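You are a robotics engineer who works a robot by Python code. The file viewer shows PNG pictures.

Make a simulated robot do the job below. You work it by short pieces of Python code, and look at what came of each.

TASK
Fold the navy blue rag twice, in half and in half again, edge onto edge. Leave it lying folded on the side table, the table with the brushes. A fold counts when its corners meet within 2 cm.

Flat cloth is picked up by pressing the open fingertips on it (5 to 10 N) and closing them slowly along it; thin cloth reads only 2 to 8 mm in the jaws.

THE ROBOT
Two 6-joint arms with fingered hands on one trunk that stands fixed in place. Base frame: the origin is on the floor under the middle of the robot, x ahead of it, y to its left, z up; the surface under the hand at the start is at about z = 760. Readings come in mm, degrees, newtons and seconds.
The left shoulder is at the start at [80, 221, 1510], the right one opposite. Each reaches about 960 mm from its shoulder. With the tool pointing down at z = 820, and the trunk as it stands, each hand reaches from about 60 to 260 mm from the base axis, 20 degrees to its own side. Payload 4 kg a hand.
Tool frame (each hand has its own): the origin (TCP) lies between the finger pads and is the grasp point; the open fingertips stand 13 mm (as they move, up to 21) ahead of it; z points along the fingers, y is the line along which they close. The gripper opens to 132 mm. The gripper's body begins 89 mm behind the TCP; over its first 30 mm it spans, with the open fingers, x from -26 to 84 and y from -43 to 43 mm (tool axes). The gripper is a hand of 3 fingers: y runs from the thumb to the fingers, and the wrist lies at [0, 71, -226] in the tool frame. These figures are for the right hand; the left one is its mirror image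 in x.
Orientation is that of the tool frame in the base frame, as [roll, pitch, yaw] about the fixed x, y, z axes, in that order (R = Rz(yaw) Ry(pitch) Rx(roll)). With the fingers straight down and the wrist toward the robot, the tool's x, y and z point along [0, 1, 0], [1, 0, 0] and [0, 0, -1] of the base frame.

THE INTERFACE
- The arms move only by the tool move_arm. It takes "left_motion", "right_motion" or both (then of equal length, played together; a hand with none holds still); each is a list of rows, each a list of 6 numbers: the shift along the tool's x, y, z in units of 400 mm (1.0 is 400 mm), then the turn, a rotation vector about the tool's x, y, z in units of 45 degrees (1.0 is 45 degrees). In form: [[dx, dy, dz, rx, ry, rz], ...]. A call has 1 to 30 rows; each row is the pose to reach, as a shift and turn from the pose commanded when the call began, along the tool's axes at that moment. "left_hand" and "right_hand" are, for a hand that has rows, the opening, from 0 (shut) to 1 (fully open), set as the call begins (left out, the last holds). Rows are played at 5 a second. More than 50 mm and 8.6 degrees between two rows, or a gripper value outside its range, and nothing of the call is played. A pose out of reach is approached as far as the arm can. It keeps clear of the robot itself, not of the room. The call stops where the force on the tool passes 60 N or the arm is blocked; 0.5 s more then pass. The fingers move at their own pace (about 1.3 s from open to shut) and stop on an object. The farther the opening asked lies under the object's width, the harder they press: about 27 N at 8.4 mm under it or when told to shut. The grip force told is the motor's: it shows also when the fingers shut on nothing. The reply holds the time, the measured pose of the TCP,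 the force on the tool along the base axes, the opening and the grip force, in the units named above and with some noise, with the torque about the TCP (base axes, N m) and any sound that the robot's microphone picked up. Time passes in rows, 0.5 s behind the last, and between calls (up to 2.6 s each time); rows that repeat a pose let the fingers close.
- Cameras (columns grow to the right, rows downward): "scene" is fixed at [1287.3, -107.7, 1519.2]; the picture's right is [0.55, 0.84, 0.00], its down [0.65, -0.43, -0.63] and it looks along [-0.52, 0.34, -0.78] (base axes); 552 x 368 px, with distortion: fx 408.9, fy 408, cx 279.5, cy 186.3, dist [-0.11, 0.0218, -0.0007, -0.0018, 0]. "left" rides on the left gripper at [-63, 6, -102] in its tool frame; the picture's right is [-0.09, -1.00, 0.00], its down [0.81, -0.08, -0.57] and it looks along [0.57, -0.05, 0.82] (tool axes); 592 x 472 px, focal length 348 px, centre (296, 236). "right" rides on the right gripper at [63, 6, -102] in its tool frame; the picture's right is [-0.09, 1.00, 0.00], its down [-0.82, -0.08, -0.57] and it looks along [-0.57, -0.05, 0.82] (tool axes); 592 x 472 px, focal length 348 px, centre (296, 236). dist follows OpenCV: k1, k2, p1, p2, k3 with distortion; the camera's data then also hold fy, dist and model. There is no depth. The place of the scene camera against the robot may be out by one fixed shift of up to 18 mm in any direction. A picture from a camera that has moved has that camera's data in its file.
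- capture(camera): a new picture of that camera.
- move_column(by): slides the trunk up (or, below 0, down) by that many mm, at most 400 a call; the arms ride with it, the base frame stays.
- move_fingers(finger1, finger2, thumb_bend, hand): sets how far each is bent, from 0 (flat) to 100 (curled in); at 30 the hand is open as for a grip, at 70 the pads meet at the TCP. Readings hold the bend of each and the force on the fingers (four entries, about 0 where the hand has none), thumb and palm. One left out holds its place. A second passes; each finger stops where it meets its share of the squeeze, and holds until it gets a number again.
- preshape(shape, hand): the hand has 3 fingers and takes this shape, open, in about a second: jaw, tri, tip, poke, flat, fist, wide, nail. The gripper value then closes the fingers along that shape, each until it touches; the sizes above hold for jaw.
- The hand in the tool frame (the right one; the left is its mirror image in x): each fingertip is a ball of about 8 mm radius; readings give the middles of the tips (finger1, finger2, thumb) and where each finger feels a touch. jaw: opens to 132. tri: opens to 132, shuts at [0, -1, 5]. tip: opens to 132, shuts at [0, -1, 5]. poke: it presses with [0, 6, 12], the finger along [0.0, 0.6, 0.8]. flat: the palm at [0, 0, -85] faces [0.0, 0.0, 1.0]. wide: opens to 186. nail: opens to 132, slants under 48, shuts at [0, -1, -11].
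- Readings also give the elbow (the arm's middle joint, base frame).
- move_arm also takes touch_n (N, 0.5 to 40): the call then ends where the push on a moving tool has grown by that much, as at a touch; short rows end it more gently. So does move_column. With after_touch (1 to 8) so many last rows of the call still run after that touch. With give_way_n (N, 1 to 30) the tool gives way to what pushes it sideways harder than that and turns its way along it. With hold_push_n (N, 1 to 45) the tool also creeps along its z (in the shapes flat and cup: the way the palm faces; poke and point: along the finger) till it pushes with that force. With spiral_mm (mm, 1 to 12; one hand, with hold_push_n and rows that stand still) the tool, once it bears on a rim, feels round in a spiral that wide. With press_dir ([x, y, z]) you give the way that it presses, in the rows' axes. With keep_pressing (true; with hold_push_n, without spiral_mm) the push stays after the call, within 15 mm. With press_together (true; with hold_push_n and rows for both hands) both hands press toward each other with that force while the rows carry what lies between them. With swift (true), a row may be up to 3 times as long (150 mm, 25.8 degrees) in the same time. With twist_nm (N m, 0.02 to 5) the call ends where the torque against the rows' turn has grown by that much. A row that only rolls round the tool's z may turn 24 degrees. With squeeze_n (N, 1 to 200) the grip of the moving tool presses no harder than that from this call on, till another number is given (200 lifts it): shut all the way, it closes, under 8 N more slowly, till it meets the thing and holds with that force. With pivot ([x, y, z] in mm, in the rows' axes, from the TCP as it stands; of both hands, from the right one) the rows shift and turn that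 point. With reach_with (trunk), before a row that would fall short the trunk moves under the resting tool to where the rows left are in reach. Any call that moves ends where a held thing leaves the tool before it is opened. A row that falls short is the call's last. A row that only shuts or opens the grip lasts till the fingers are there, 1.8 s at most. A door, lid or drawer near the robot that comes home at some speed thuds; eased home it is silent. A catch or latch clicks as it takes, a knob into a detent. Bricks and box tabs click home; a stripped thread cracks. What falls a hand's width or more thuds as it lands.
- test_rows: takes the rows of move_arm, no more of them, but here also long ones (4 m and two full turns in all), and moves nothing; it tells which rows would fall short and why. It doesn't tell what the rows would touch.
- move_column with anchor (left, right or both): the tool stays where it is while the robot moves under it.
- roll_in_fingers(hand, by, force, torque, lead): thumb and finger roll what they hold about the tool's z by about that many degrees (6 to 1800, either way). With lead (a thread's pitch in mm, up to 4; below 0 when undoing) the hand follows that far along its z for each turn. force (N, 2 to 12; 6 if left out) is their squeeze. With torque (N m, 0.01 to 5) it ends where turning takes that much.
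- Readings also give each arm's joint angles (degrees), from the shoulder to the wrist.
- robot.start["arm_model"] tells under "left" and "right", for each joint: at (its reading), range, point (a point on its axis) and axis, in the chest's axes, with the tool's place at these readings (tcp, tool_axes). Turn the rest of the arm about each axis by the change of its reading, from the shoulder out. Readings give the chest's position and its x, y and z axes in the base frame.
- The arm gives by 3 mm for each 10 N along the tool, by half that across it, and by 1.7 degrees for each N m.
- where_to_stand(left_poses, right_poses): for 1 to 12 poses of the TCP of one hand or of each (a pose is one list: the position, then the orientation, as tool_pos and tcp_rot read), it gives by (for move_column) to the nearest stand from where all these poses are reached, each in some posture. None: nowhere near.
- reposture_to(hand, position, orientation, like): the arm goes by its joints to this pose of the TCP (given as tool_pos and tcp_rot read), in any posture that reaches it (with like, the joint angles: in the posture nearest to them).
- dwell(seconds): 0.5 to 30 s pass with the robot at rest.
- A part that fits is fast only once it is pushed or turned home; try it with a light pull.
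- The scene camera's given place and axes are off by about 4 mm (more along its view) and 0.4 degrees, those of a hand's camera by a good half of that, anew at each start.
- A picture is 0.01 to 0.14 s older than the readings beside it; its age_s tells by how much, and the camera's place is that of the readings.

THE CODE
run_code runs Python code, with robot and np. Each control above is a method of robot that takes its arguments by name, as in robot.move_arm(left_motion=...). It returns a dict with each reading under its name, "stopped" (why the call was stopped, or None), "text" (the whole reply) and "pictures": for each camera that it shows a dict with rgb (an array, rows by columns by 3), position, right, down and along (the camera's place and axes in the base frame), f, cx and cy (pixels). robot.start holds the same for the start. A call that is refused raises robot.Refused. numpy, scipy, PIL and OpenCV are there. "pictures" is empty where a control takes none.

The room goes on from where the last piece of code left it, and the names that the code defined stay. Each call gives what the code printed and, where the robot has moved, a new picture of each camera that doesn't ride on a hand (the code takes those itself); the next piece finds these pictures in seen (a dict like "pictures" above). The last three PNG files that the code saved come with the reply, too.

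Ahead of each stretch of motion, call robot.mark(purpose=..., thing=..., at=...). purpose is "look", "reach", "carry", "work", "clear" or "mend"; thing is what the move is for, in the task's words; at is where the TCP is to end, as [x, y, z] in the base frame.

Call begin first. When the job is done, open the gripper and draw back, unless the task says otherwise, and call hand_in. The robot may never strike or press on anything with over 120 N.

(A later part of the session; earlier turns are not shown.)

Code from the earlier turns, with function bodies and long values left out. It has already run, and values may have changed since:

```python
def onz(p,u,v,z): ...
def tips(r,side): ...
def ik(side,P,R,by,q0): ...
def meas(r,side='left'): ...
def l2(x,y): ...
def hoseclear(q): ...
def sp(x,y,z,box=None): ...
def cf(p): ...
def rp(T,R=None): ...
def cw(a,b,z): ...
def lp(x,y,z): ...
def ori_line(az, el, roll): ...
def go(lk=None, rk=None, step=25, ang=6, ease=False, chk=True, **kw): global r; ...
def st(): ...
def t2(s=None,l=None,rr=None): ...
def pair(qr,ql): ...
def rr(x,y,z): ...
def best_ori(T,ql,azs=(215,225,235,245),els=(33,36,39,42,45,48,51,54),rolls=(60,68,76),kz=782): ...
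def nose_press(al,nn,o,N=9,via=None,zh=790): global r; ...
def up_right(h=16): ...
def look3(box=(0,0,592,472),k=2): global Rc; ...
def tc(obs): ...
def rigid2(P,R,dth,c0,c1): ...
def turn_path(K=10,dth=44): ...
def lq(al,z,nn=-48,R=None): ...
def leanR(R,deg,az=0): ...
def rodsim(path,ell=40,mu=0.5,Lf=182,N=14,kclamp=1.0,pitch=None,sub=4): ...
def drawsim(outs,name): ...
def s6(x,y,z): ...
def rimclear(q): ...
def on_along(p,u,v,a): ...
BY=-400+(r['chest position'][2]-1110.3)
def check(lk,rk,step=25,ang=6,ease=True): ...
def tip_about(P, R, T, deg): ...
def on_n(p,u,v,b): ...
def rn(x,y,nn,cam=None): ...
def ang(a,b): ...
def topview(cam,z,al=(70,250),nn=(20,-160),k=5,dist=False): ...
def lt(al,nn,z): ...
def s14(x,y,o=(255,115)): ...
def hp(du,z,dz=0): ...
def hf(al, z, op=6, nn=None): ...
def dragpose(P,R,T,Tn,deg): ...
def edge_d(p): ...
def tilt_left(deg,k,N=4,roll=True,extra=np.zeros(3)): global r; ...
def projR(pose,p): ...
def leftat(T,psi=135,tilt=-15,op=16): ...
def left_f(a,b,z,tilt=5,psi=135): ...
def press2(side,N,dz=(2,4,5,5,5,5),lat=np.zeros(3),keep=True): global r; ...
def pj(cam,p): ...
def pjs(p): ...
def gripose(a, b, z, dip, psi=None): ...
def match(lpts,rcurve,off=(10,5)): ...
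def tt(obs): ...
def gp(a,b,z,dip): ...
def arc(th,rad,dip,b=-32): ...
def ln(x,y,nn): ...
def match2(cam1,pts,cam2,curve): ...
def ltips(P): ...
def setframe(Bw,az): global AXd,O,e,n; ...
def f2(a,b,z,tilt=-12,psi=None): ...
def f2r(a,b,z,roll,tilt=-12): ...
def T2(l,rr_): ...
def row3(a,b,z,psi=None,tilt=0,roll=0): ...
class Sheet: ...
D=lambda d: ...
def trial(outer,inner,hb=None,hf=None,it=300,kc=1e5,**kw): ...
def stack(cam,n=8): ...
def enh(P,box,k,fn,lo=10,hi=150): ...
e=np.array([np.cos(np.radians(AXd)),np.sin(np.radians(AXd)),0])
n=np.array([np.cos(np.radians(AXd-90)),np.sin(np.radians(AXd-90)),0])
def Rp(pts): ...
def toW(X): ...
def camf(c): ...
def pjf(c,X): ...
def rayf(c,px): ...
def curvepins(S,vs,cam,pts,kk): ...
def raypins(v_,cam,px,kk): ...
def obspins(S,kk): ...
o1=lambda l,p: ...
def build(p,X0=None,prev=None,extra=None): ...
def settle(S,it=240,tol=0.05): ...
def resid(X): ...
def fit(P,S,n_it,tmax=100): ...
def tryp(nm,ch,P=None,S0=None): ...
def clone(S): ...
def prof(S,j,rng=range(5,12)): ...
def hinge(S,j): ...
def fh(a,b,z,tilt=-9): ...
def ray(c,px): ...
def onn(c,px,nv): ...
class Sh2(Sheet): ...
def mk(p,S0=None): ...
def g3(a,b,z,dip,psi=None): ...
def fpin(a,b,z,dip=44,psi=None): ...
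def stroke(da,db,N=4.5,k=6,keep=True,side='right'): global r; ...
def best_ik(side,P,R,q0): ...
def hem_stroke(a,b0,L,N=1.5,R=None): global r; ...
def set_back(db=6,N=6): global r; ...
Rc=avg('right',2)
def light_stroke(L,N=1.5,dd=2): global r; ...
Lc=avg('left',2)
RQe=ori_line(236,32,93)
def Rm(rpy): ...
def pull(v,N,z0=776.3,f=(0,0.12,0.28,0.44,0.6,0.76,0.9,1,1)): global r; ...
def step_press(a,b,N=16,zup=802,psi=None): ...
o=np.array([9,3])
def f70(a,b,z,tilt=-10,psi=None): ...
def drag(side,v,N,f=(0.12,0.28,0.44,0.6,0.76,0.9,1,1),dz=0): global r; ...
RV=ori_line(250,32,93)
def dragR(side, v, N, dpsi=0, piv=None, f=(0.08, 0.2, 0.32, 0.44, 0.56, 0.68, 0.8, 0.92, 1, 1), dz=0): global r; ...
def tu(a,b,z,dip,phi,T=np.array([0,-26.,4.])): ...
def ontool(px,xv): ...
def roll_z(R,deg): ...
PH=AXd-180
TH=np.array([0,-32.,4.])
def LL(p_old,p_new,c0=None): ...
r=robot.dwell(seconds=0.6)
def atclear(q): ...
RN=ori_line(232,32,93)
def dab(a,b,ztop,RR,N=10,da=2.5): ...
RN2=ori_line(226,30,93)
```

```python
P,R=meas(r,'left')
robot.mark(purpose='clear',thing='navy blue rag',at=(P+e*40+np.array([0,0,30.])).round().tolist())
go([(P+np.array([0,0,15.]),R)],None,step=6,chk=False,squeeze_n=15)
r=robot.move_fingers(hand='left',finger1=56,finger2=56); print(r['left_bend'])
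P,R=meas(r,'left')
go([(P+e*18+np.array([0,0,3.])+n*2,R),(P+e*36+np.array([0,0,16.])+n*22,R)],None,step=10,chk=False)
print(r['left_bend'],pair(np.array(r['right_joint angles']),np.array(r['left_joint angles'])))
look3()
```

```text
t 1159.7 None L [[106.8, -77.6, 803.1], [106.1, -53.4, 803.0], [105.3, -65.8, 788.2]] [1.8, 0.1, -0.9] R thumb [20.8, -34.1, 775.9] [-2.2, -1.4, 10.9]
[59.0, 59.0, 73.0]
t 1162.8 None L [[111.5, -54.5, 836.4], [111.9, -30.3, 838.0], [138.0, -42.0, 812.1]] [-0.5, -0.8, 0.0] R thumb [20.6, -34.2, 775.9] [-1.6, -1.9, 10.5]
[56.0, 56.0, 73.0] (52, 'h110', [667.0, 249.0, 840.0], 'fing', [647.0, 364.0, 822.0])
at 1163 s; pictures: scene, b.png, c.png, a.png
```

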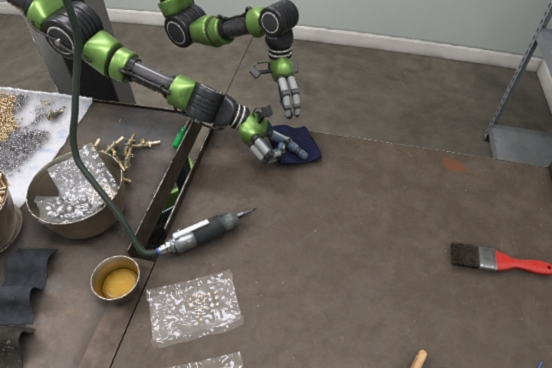

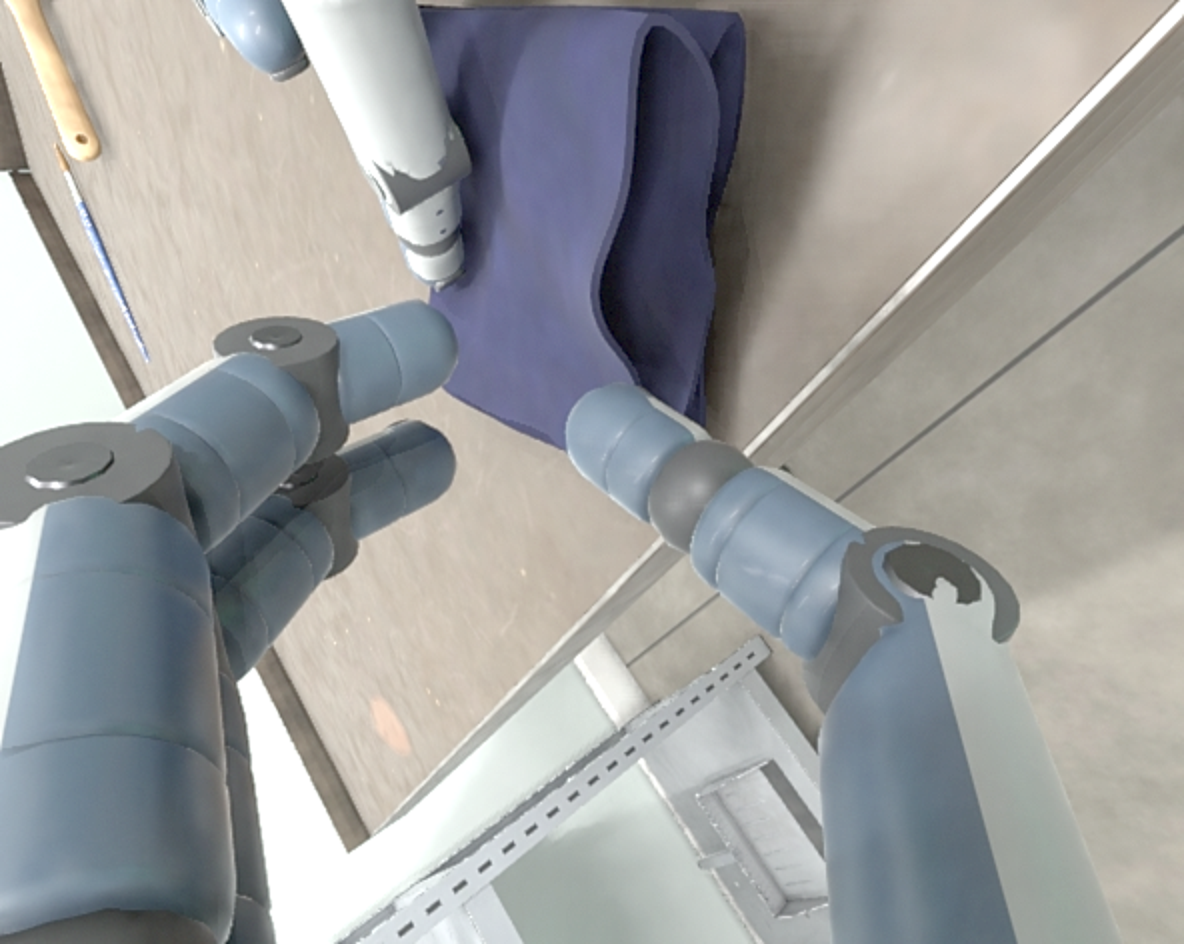

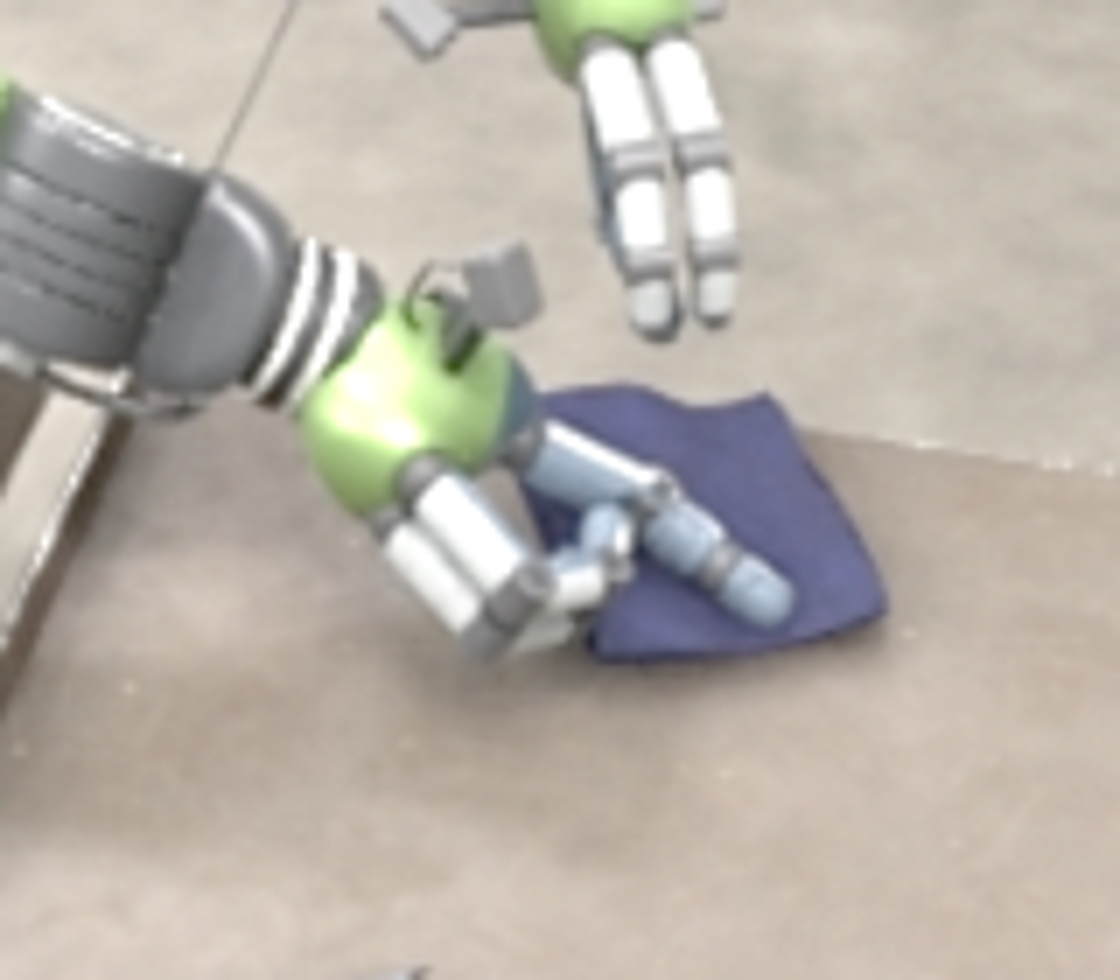

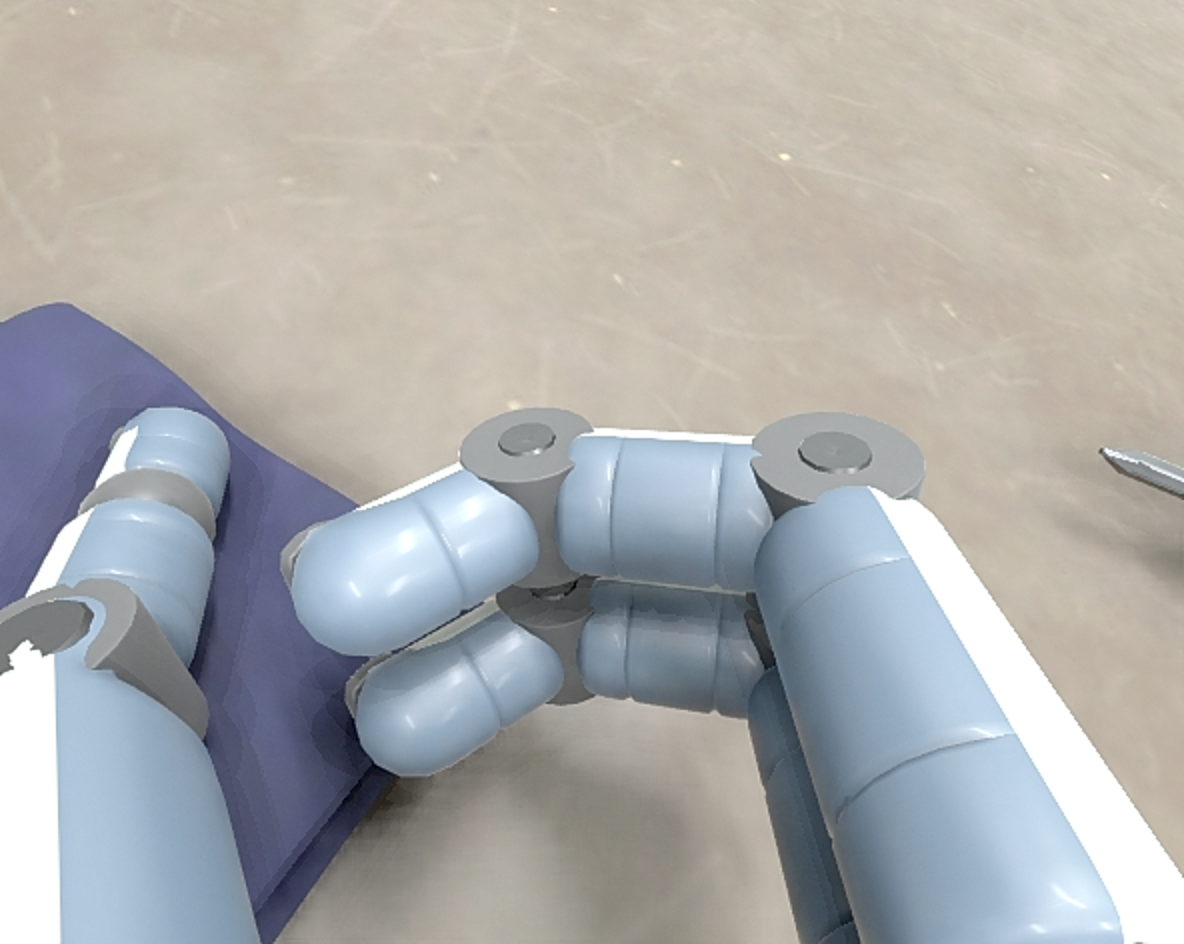

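```python
v=-e*21-n*16
T1=tips(r,'right')[2]+v
qr,e2=ik('right',*rp(T1,RN2),BY,np.array(r['right_joint angles'])); print(round(e2,1),pair(qr,np.array(r['left_joint angles'])),atclear(qr),rimclear(qr),hoseclear(qr))
robot.mark(purpose='carry',thing='navy blue rag',at=rp(T1,RN2)[0].round().tolist())
drag('right',v,6,f=(0.06,0.16,0.28,0.4,0.52,0.64,0.76,0.88,0.96,1,1))
look3()
```

```text
0.0 (76, 'h110', [685.0, 229.0, 844.0], 'fing', [647.0, 364.0, 822.0]) 70 76 (121, 9)
t 1165.4 None L [[111.4, -54.0, 836.1], [111.9, -29.8, 837.6], [137.9, -41.5, 811.8]] [0.7, -0.3, 0.4] R thumb [2.3, -50.2, 776.3] [-0.4, 1.4, 4.2]
at 1165 s; pictures: scene, b.png, c.png, a.png
```

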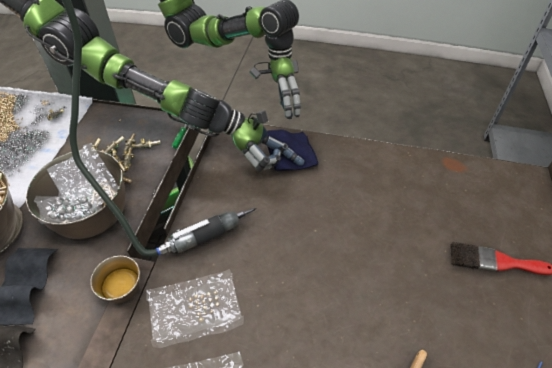

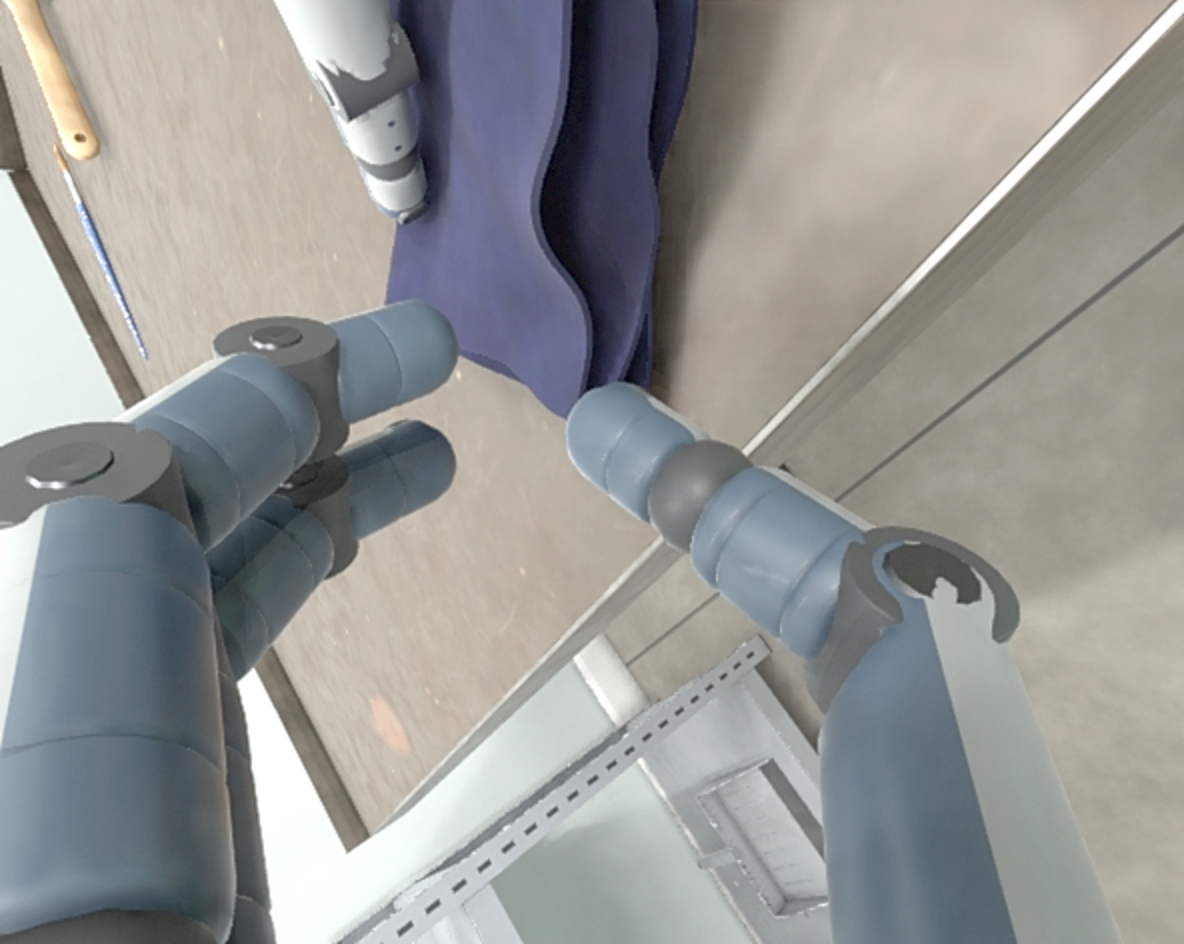

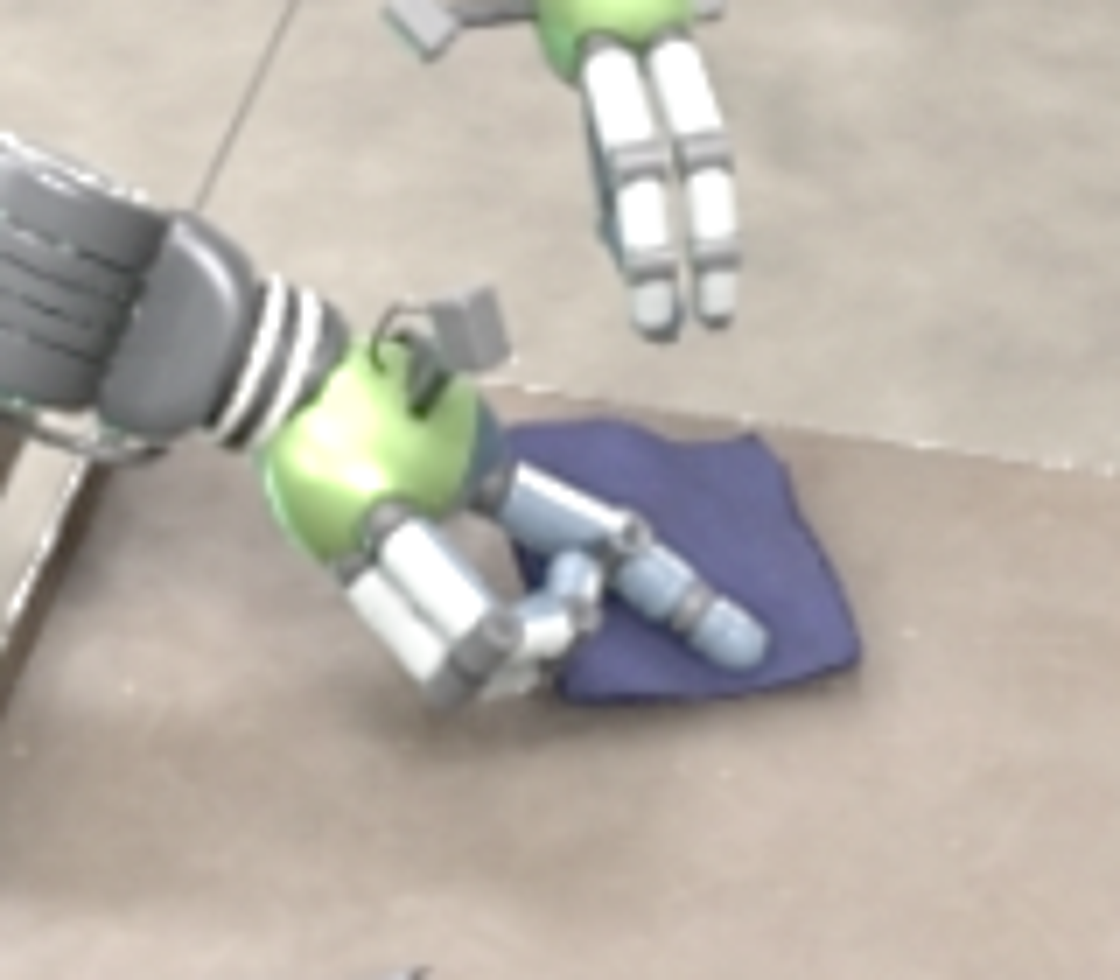

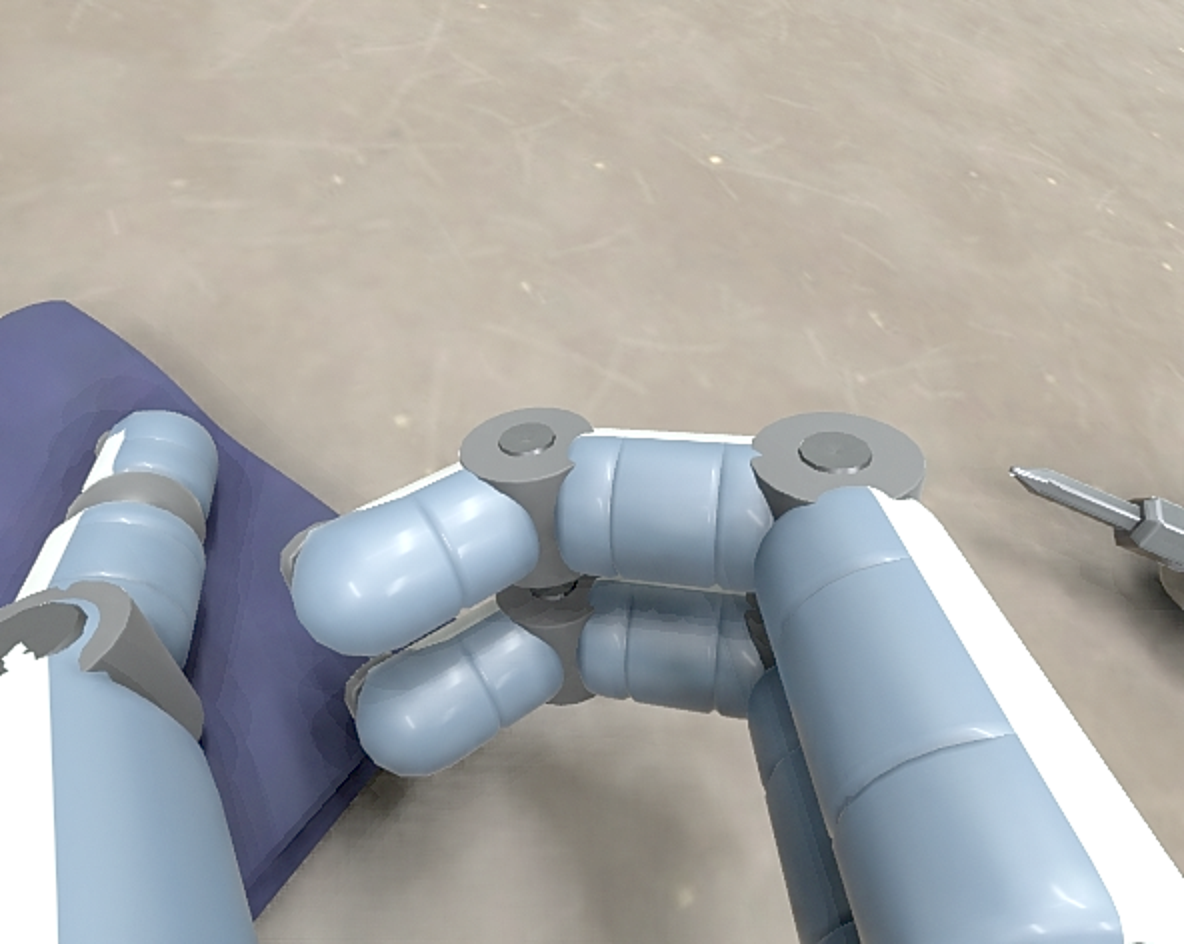

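```python
T0=tips(r,'right')[2]
kR=[rp(T0+np.array([0,0,16.]),RN2),rp(T0+np.array([0,0,45.])-n*12,RN2),rp(cw(30,-120,835),RQe),rp(cw(72,-158,832),RV)]
kL=[tu(124,-66,808,42,PH,TH)]
robot.mark(purpose='clear',thing='navy blue rag',at=kR[-1][0].round().tolist())
LH=32
go(None,kR,step=18)
go(kL,None,step=12,left_hand=0.36)
look3()
```

```text
rows 9 err 0.0 gap 63.0 hose 51.0 low 873.0
t 1168.3 None L [[111.2, -53.9, 835.9], [111.7, -29.7, 837.4], [137.7, -41.5, 811.6]] [-0.1, -0.8, 0.0] R thumb [71.5, -157.9, 828.9] [0.8, 0.2, 0.1]
rows 4 err 0.0 gap 68.0 hose 54.0 low 871.0
t 1169.5 None L [[80.6, -77.6, 854.0], [80.0, -53.3, 856.0], [123.4, -65.3, 808.7]] [-0.4, -0.1, -0.2] R thumb [71.3, -157.9, 828.7] [0.2, -0.2, 0.6]
at 1170 s; pictures: scene, b.png, c.png, a.png
```

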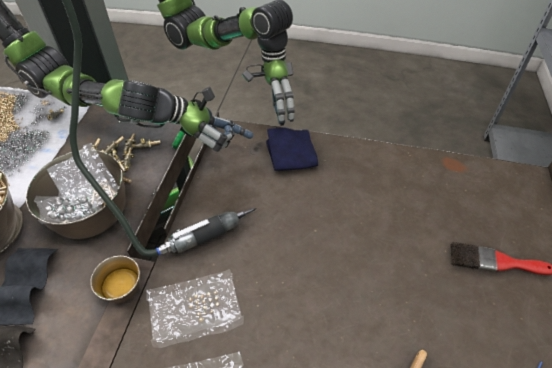

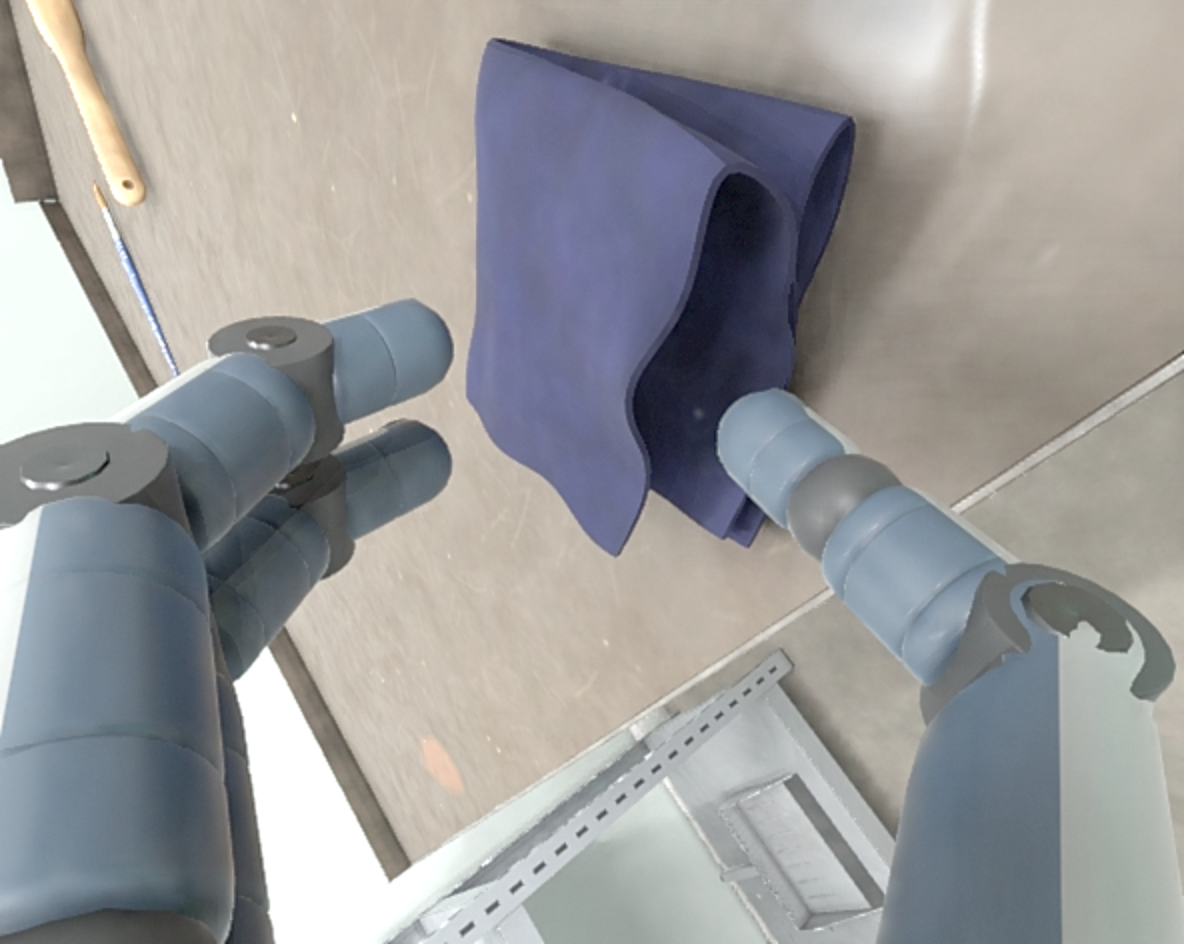

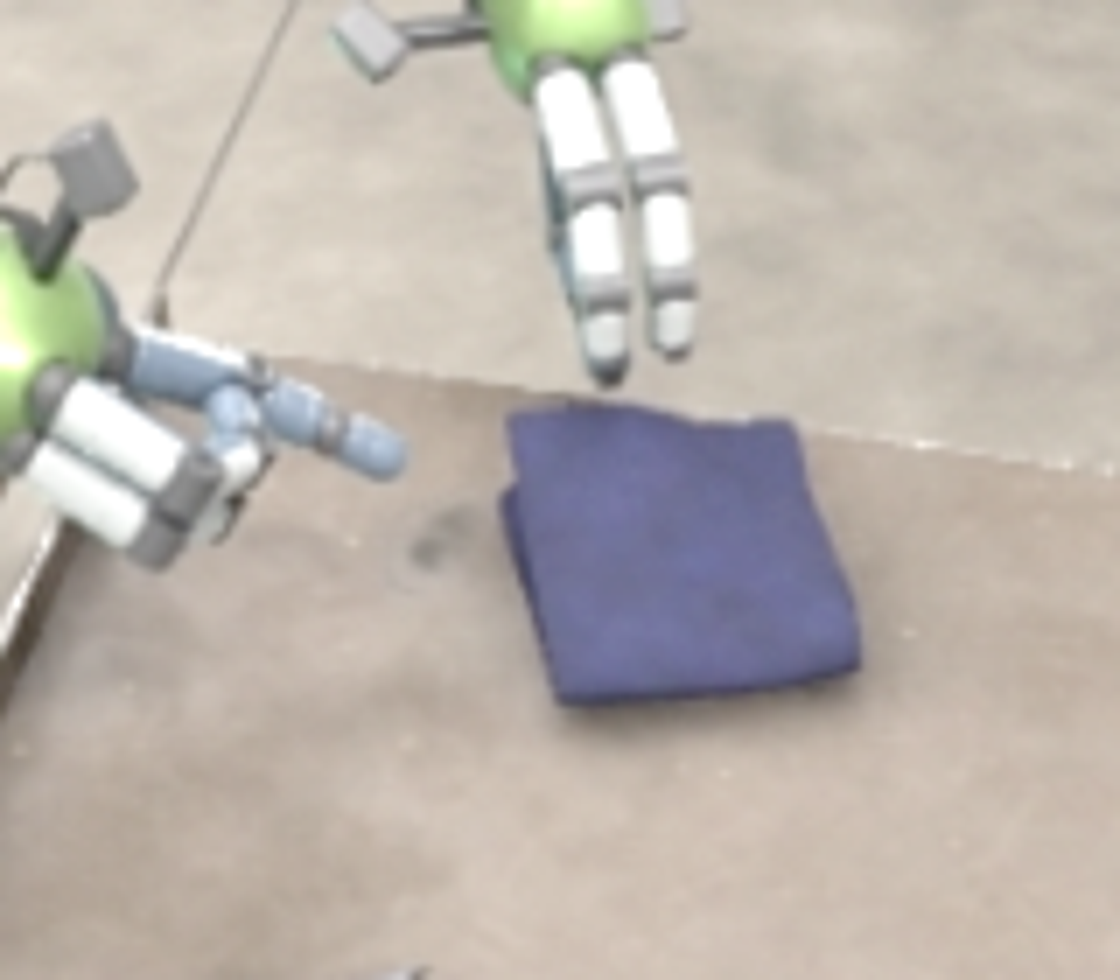

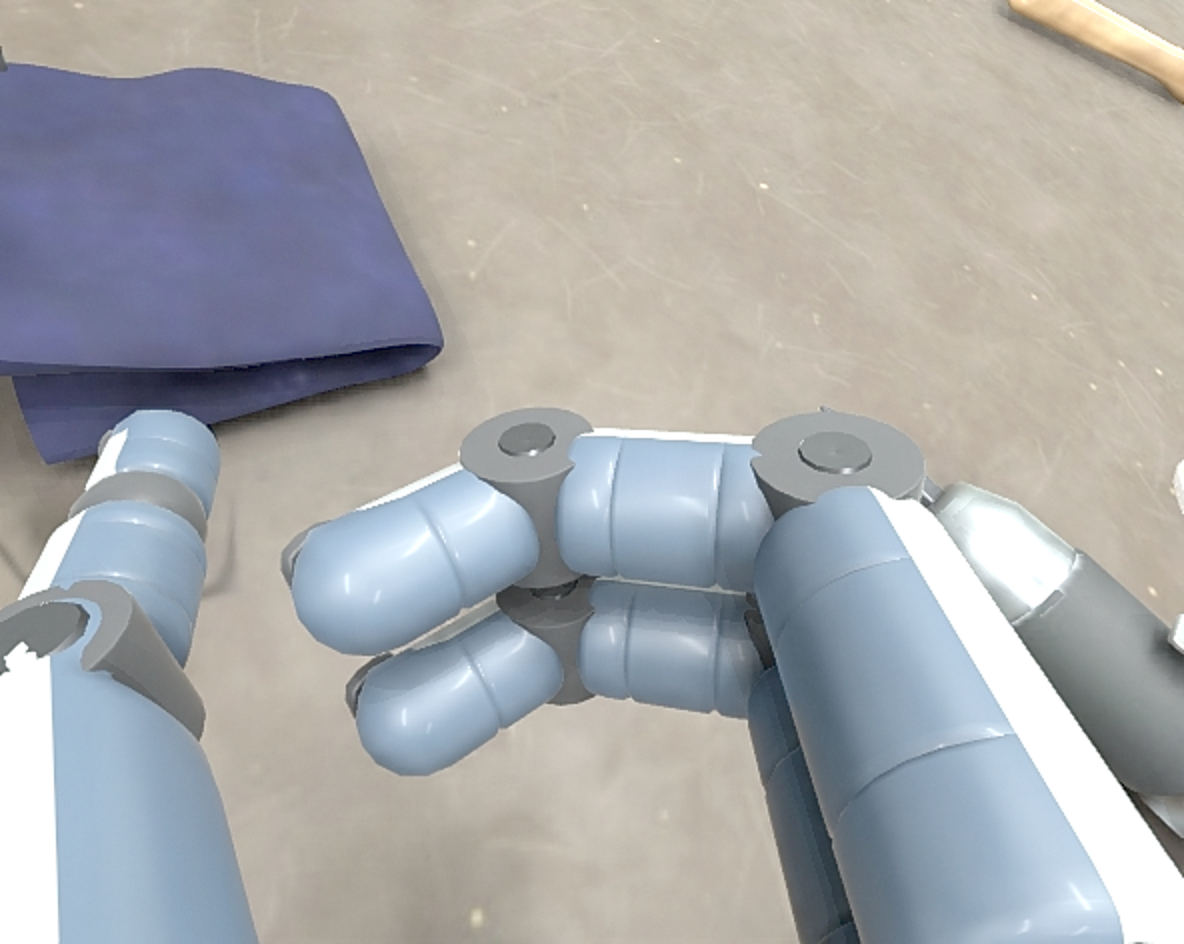

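```python
print('C',t2(s=(794,421),l=(617,555)),'NR',t2(s=(508,414),l=(736,167)),'NL',T2((850,118),(48,462)),t2(s=(502,497),l=(850,118)),'J',T2((494,42),(441,349)))
print('A',lp(749,547,772),lp(749,547,769),'D',lp(724,539,776),lp(724,539,773))
LS3=stack('left'); enh(LS3,(290,200,410,290),9,'a.png')
```

```text
C ([84.3, -5.8, 799.8], 0.4) NR ([104.1, -107.9, 807.1], 0.1) NL ([100.5, -114.2, 767.4], [1.1, 1.1]) ([100.5, -112.5, 769.3], 1.0) J ([-6.2, -116.1, 774.5], [1.6, 1.6])
A [106.4 -10.2 772. ] [104.9  -7.6 769. ] D [100.8 -11.2 776. ] [ 99.   -8.5 773. ]
at 1170 s; pictures: a.png
```

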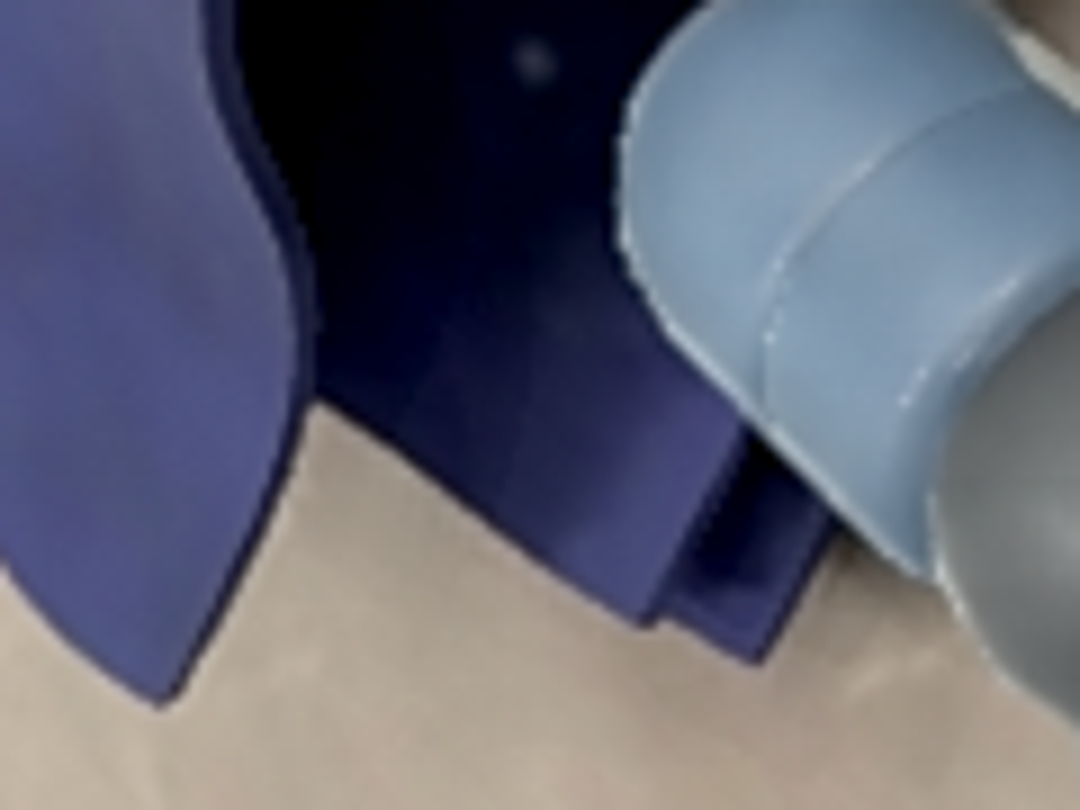

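```python
def matchS(lpts,scurve):
    sc=np.array(scurve,float); s=np.r_[0,np.cumsum(np.linalg.norm(np.diff(sc,axis=0),axis=1))]; ss=np.linspace(0,s[-1],200); sc=np.c_[np.interp(ss,s,sc[:,0]),np.interp(ss,s,sc[:,1])]
    out=[]
    for p in lpts:
        best=None
        for z in np.arange(765,830,0.5):
            w=onz(Lc,*l2(*p),z); W=np.array([sp(x,y,z) for x,y in sc[::4]]); d=np.linalg.norm(W-w,axis=1).min()
            if best is None or d<best[0]: best=(d,cf(w))
        print(p,best[1],round(best[0],1)); out.append(best[1])
    return out
print('end edge'); _=matchS([(722,175),(702,220),(690,280),(668,330),(640,370),(627,400),(635,435),(645,470),(640,510),(620,552)],[(508,414),(540,409),(580,405),(620,405),(650,410),(680,419),(710,424),(750,422),(794,421)])
print('free edge'); match([(617,555),(595,540),(570,510),(545,478),(520,463),(497,447),(482,415),(468,398)],[(-30,62),(0,64),(40,67),(80,74),(125,78),(160,74),(200,68),(240,72),(280,82),(320,89),(335,100)],off=o)
```

```text
end edge
(722, 175) [ 102.6 -106.5  808.5] 0.6
(702, 220) [101.3 -99.2 810. ] 0.7
(690, 280) [100.6 -88.5 809.5] 0.8
(668, 330) [ 98.2 -78.3 810.5] 0.8
(640, 370) [ 94.5 -68.9 812.5] 0.7
(627, 400) [ 90.7 -60.  811. ] 0.5
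(635, 435) [ 90.  -49.2 806. ] 0.1
(645, 470) [ 90.3 -37.9 801. ] 0.8
(640, 510) [ 89.1 -24.2 799. ] 0.9
(620, 552) [ 85.1  -7.7 799.5] 0.8
free edge
(617, 555) [ 69.5  13.6 782.5] 0.2
(595, 540) [ 38.3  40.6 760. ] 2.9
(570, 510) [ 35.3  22.8 771.5] 0.2
(545, 478) [ 39.2  -0.  787.5] 0.5
(520, 463) [ 16.7   9.8 780. ] 0.3
(497, 447) [ 16.6  -0.6 790. ] 8.7
(482, 415) [ 31.8 -25.9 806.5] 0.2
(468, 398) [ 33.  -33.7 812. ] 0.2
at 1170 s; pictures: none, as the robot has not moved
```

```python
robot.mark(purpose='work',thing='navy blue rag',at=rp(cw(97,-109,776),RV)[0].round().tolist())
go(None,[rp(cw(88,-115,830),RV),rp(cw(93,-102,820),RV)],step=14)
go(None,[rp(cw(95.5,-104,803),RV),rp(cw(97,-108.5,784),RV)],step=7,chk=False)
press2('right',10,dz=(2,4,6,8,8,8))
look3()
```

```text
rows 5 err 0.0 gap 17.0 hose 64.0 low 878.0
t 1171.0 None L [[80.3, -77.4, 854.1], [79.8, -53.1, 856.1], [122.9, -65.2, 808.6]] [0.1, 0.4, 0.9] R thumb [93.6, -100.6, 817.7] [0.2, -0.1, 0.2]
t 1172.6 None L [[80.3, -77.5, 854.1], [79.8, -53.2, 856.1], [123.0, -65.3, 808.6]] [0.8, -0.4, -0.4] R thumb [97.6, -107.5, 785.6] [-0.4, 0.0, 0.7]
t 1174.0 None L [[80.6, -77.8, 854.2], [80.0, -53.5, 856.2], [123.2, -65.5, 808.7]] [-0.3, 0.3, -0.3] R thumb [97.0, -110.1, 774.4] [-0.4, -0.2, 11.0]
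at 1174 s; pictures: scene, b.png, c.png, a.png
```

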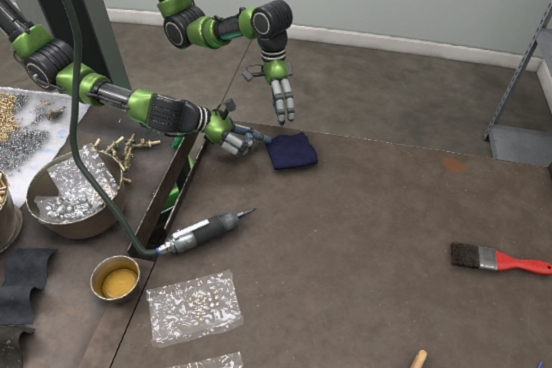

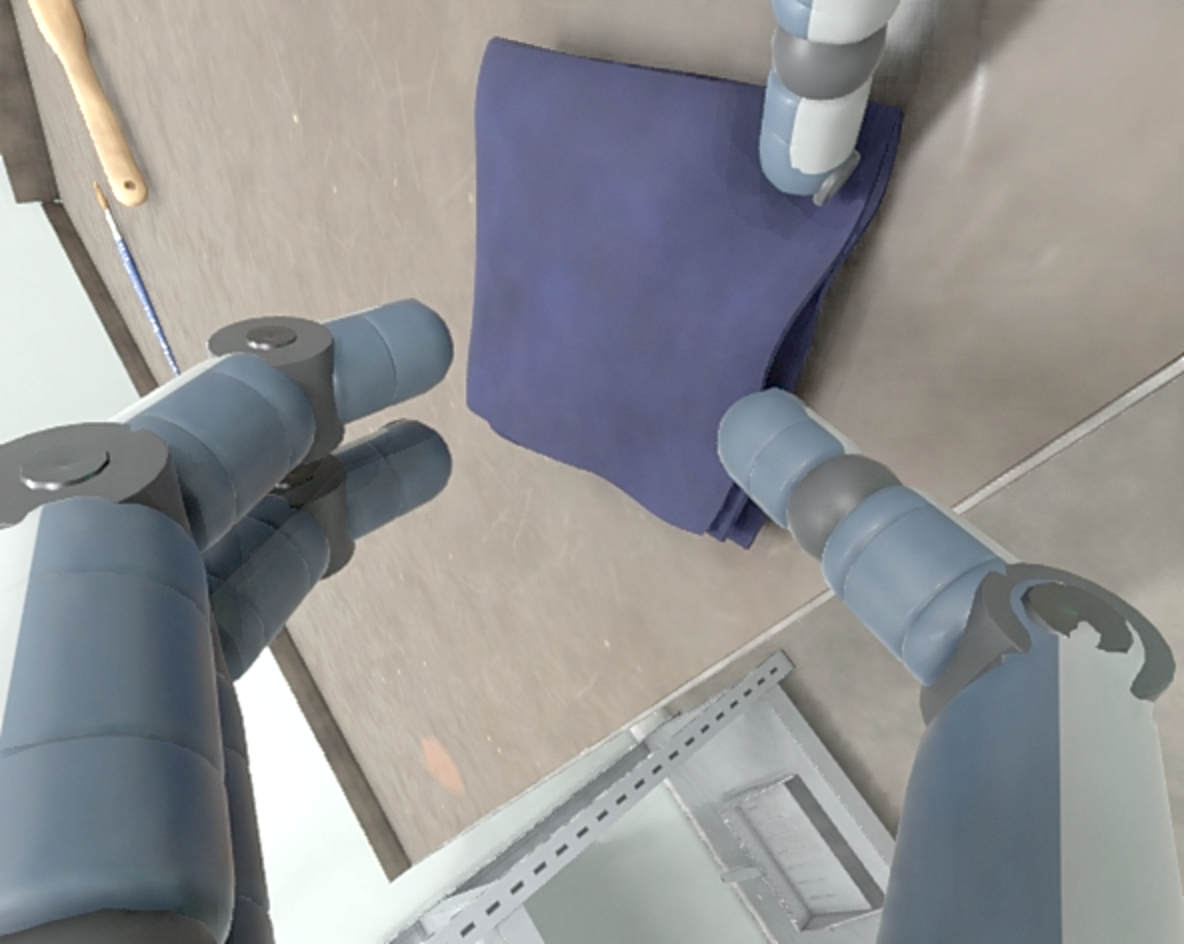

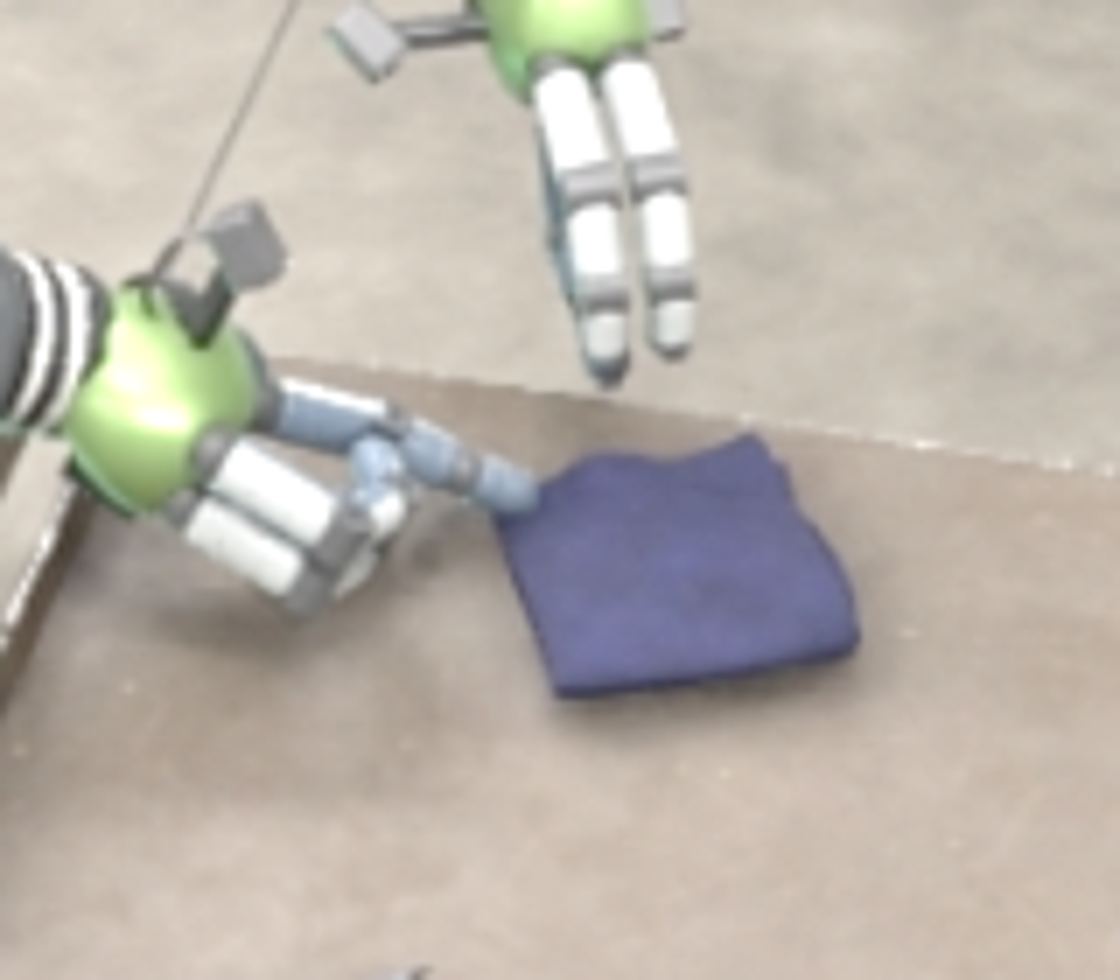

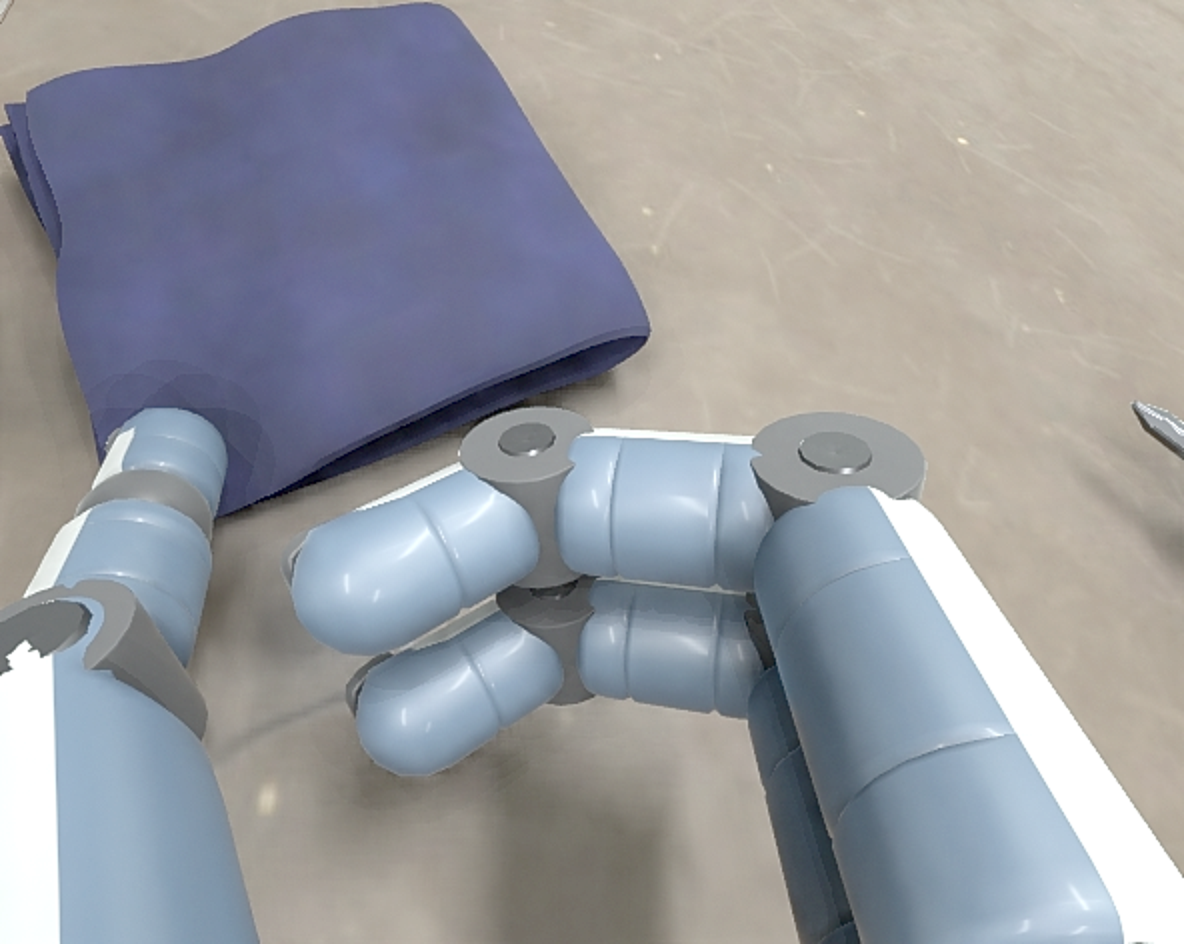

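```python
print('C',T2((703,533),(28,93)),'D',T2((725,540),(5,105)),'A',T2((749,547),(0,128)))
print('nose end',t2(s=(857,650),l=(468,403)),T2((468,403),(450,12)))
for nv in (-5,-10):
    print(nv,[onn(Rc,(x+9,y+3),nv).tolist() for x,y in [(28,93),(80,70),(140,64),(200,58),(260,35),(330,10),(380,6),(430,3),(450,12)]])
    print('  L',[onn(Lc,p,nv).tolist() for p in [(703,533),(660,518),(605,480),(560,462),(520,445),(492,428),(488,420),(468,403)]])
print('scene nose',[cf(sp(x,y,z)).tolist() for x,y,z in [(558,694,772),(700,680,770),(857,652,770),(857,652,778)]])
print('J',T2((494,40),(650,332)))
```

```text
C ([97.4, -14.2, 780.8], [0.8, 0.8]) D ([102.7, -13.8, 778.2], [0.6, 0.6]) A ([106.1, -9.9, 770.5], [0.8, 0.8])
nose end ([-11.3, -6.2, 781.9], 3.7) ([-4.2, -7.2, 787.0], [0.7, 0.7])
-5 [[98.5, -5.0, 773.8], [86.6, -5.0, 778.0], [74.1, -5.0, 778.2], [60.7, -5.0, 778.4], [45.7, -5.0, 782.7], [27.8, -5.0, 787.6], [14.7, -5.0, 787.7], [0.7, -5.0, 787.7], [-5.3, -5.0, 784.9]]
  L [[91.1, -5.0, 772.0], [79.0, -5.0, 777.2], [55.6, -5.0, 777.4], [40.0, -5.0, 782.6], [24.9, -5.0, 787.1], [11.1, -5.0, 788.5], [6.1, -5.0, 786.6], [-7.4, -5.0, 785.7]]
-10 [[98.1, -10.0, 777.1], [86.6, -10.0, 781.2], [74.3, -10.0, 781.4], [61.3, -10.0, 781.5], [46.8, -10.0, 785.8], [29.3, -10.0, 790.5], [16.6, -10.0, 790.7], [3.0, -10.0, 790.6], [-2.8, -10.0, 787.9]]
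  L [[94.5, -10.0, 777.4], [82.9, -10.0, 782.3], [60.5, -10.0, 782.6], [45.4, -10.0, 787.6], [30.9, -10.0, 791.9], [17.7, -10.0, 793.2], [12.9, -10.0, 791.4], [-0.1, -10.0, 790.5]]
scene nose [[-1.5, -113.7, 772.0], [-4.7, -63.6, 770.0], [-4.5, -6.1, 770.0], [-11.4, -8.8, 778.0]]
J ([-6.9, -115.8, 775.4], [0.4, 0.4])
at 1174 s; pictures: none, as the robot has not moved
```

```python
TH=np.array(r['left_fingertips'][2]); TH[0]=0
robot.mark(purpose='work',thing='navy blue rag',at=tu(2,-20,776,42,PH,TH)[0].round().tolist())
ok=go([tu(70,-30,815,42,PH,TH),tu(-3,-20,805,42,PH,TH)],None,step=22)
if ok:
    go([tu(-2,-20,796,42,PH,TH),tu(2,-20,782,42,PH,TH)],None,step=6,chk=False)
    press2('left',10,dz=(2,4,6,7,7,7))
look3()
```

```text
rows 7 err 0.0 gap 52.0 hose 110.0 low 881.0
t 1176.0 None L [[-43.3, -31.9, 851.2], [-43.6, -7.6, 853.0], [-0.5, -20.1, 805.6]] [-0.3, 0.3, 1.0] R thumb [97.4, -109.9, 774.2] [-1.8, -0.3, 10.3]
t 1177.3 None L [[-41.8, -33.5, 828.0], [-42.2, -9.2, 830.1], [0.8, -21.3, 782.5]] [-0.2, -0.8, 0.7] R thumb [97.4, -109.9, 774.2] [-0.8, -0.6, 10.6]
t 1179.2 None L [[-42.9, -33.5, 817.4], [-43.2, -9.2, 819.5], [-1.0, -20.3, 773.2]] [-0.2, -0.6, 12.5] R thumb [97.2, -110.0, 774.8] [-0.9, -0.2, 10.6]
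at 1179 s; pictures: scene, b.png, c.png, a.png
```

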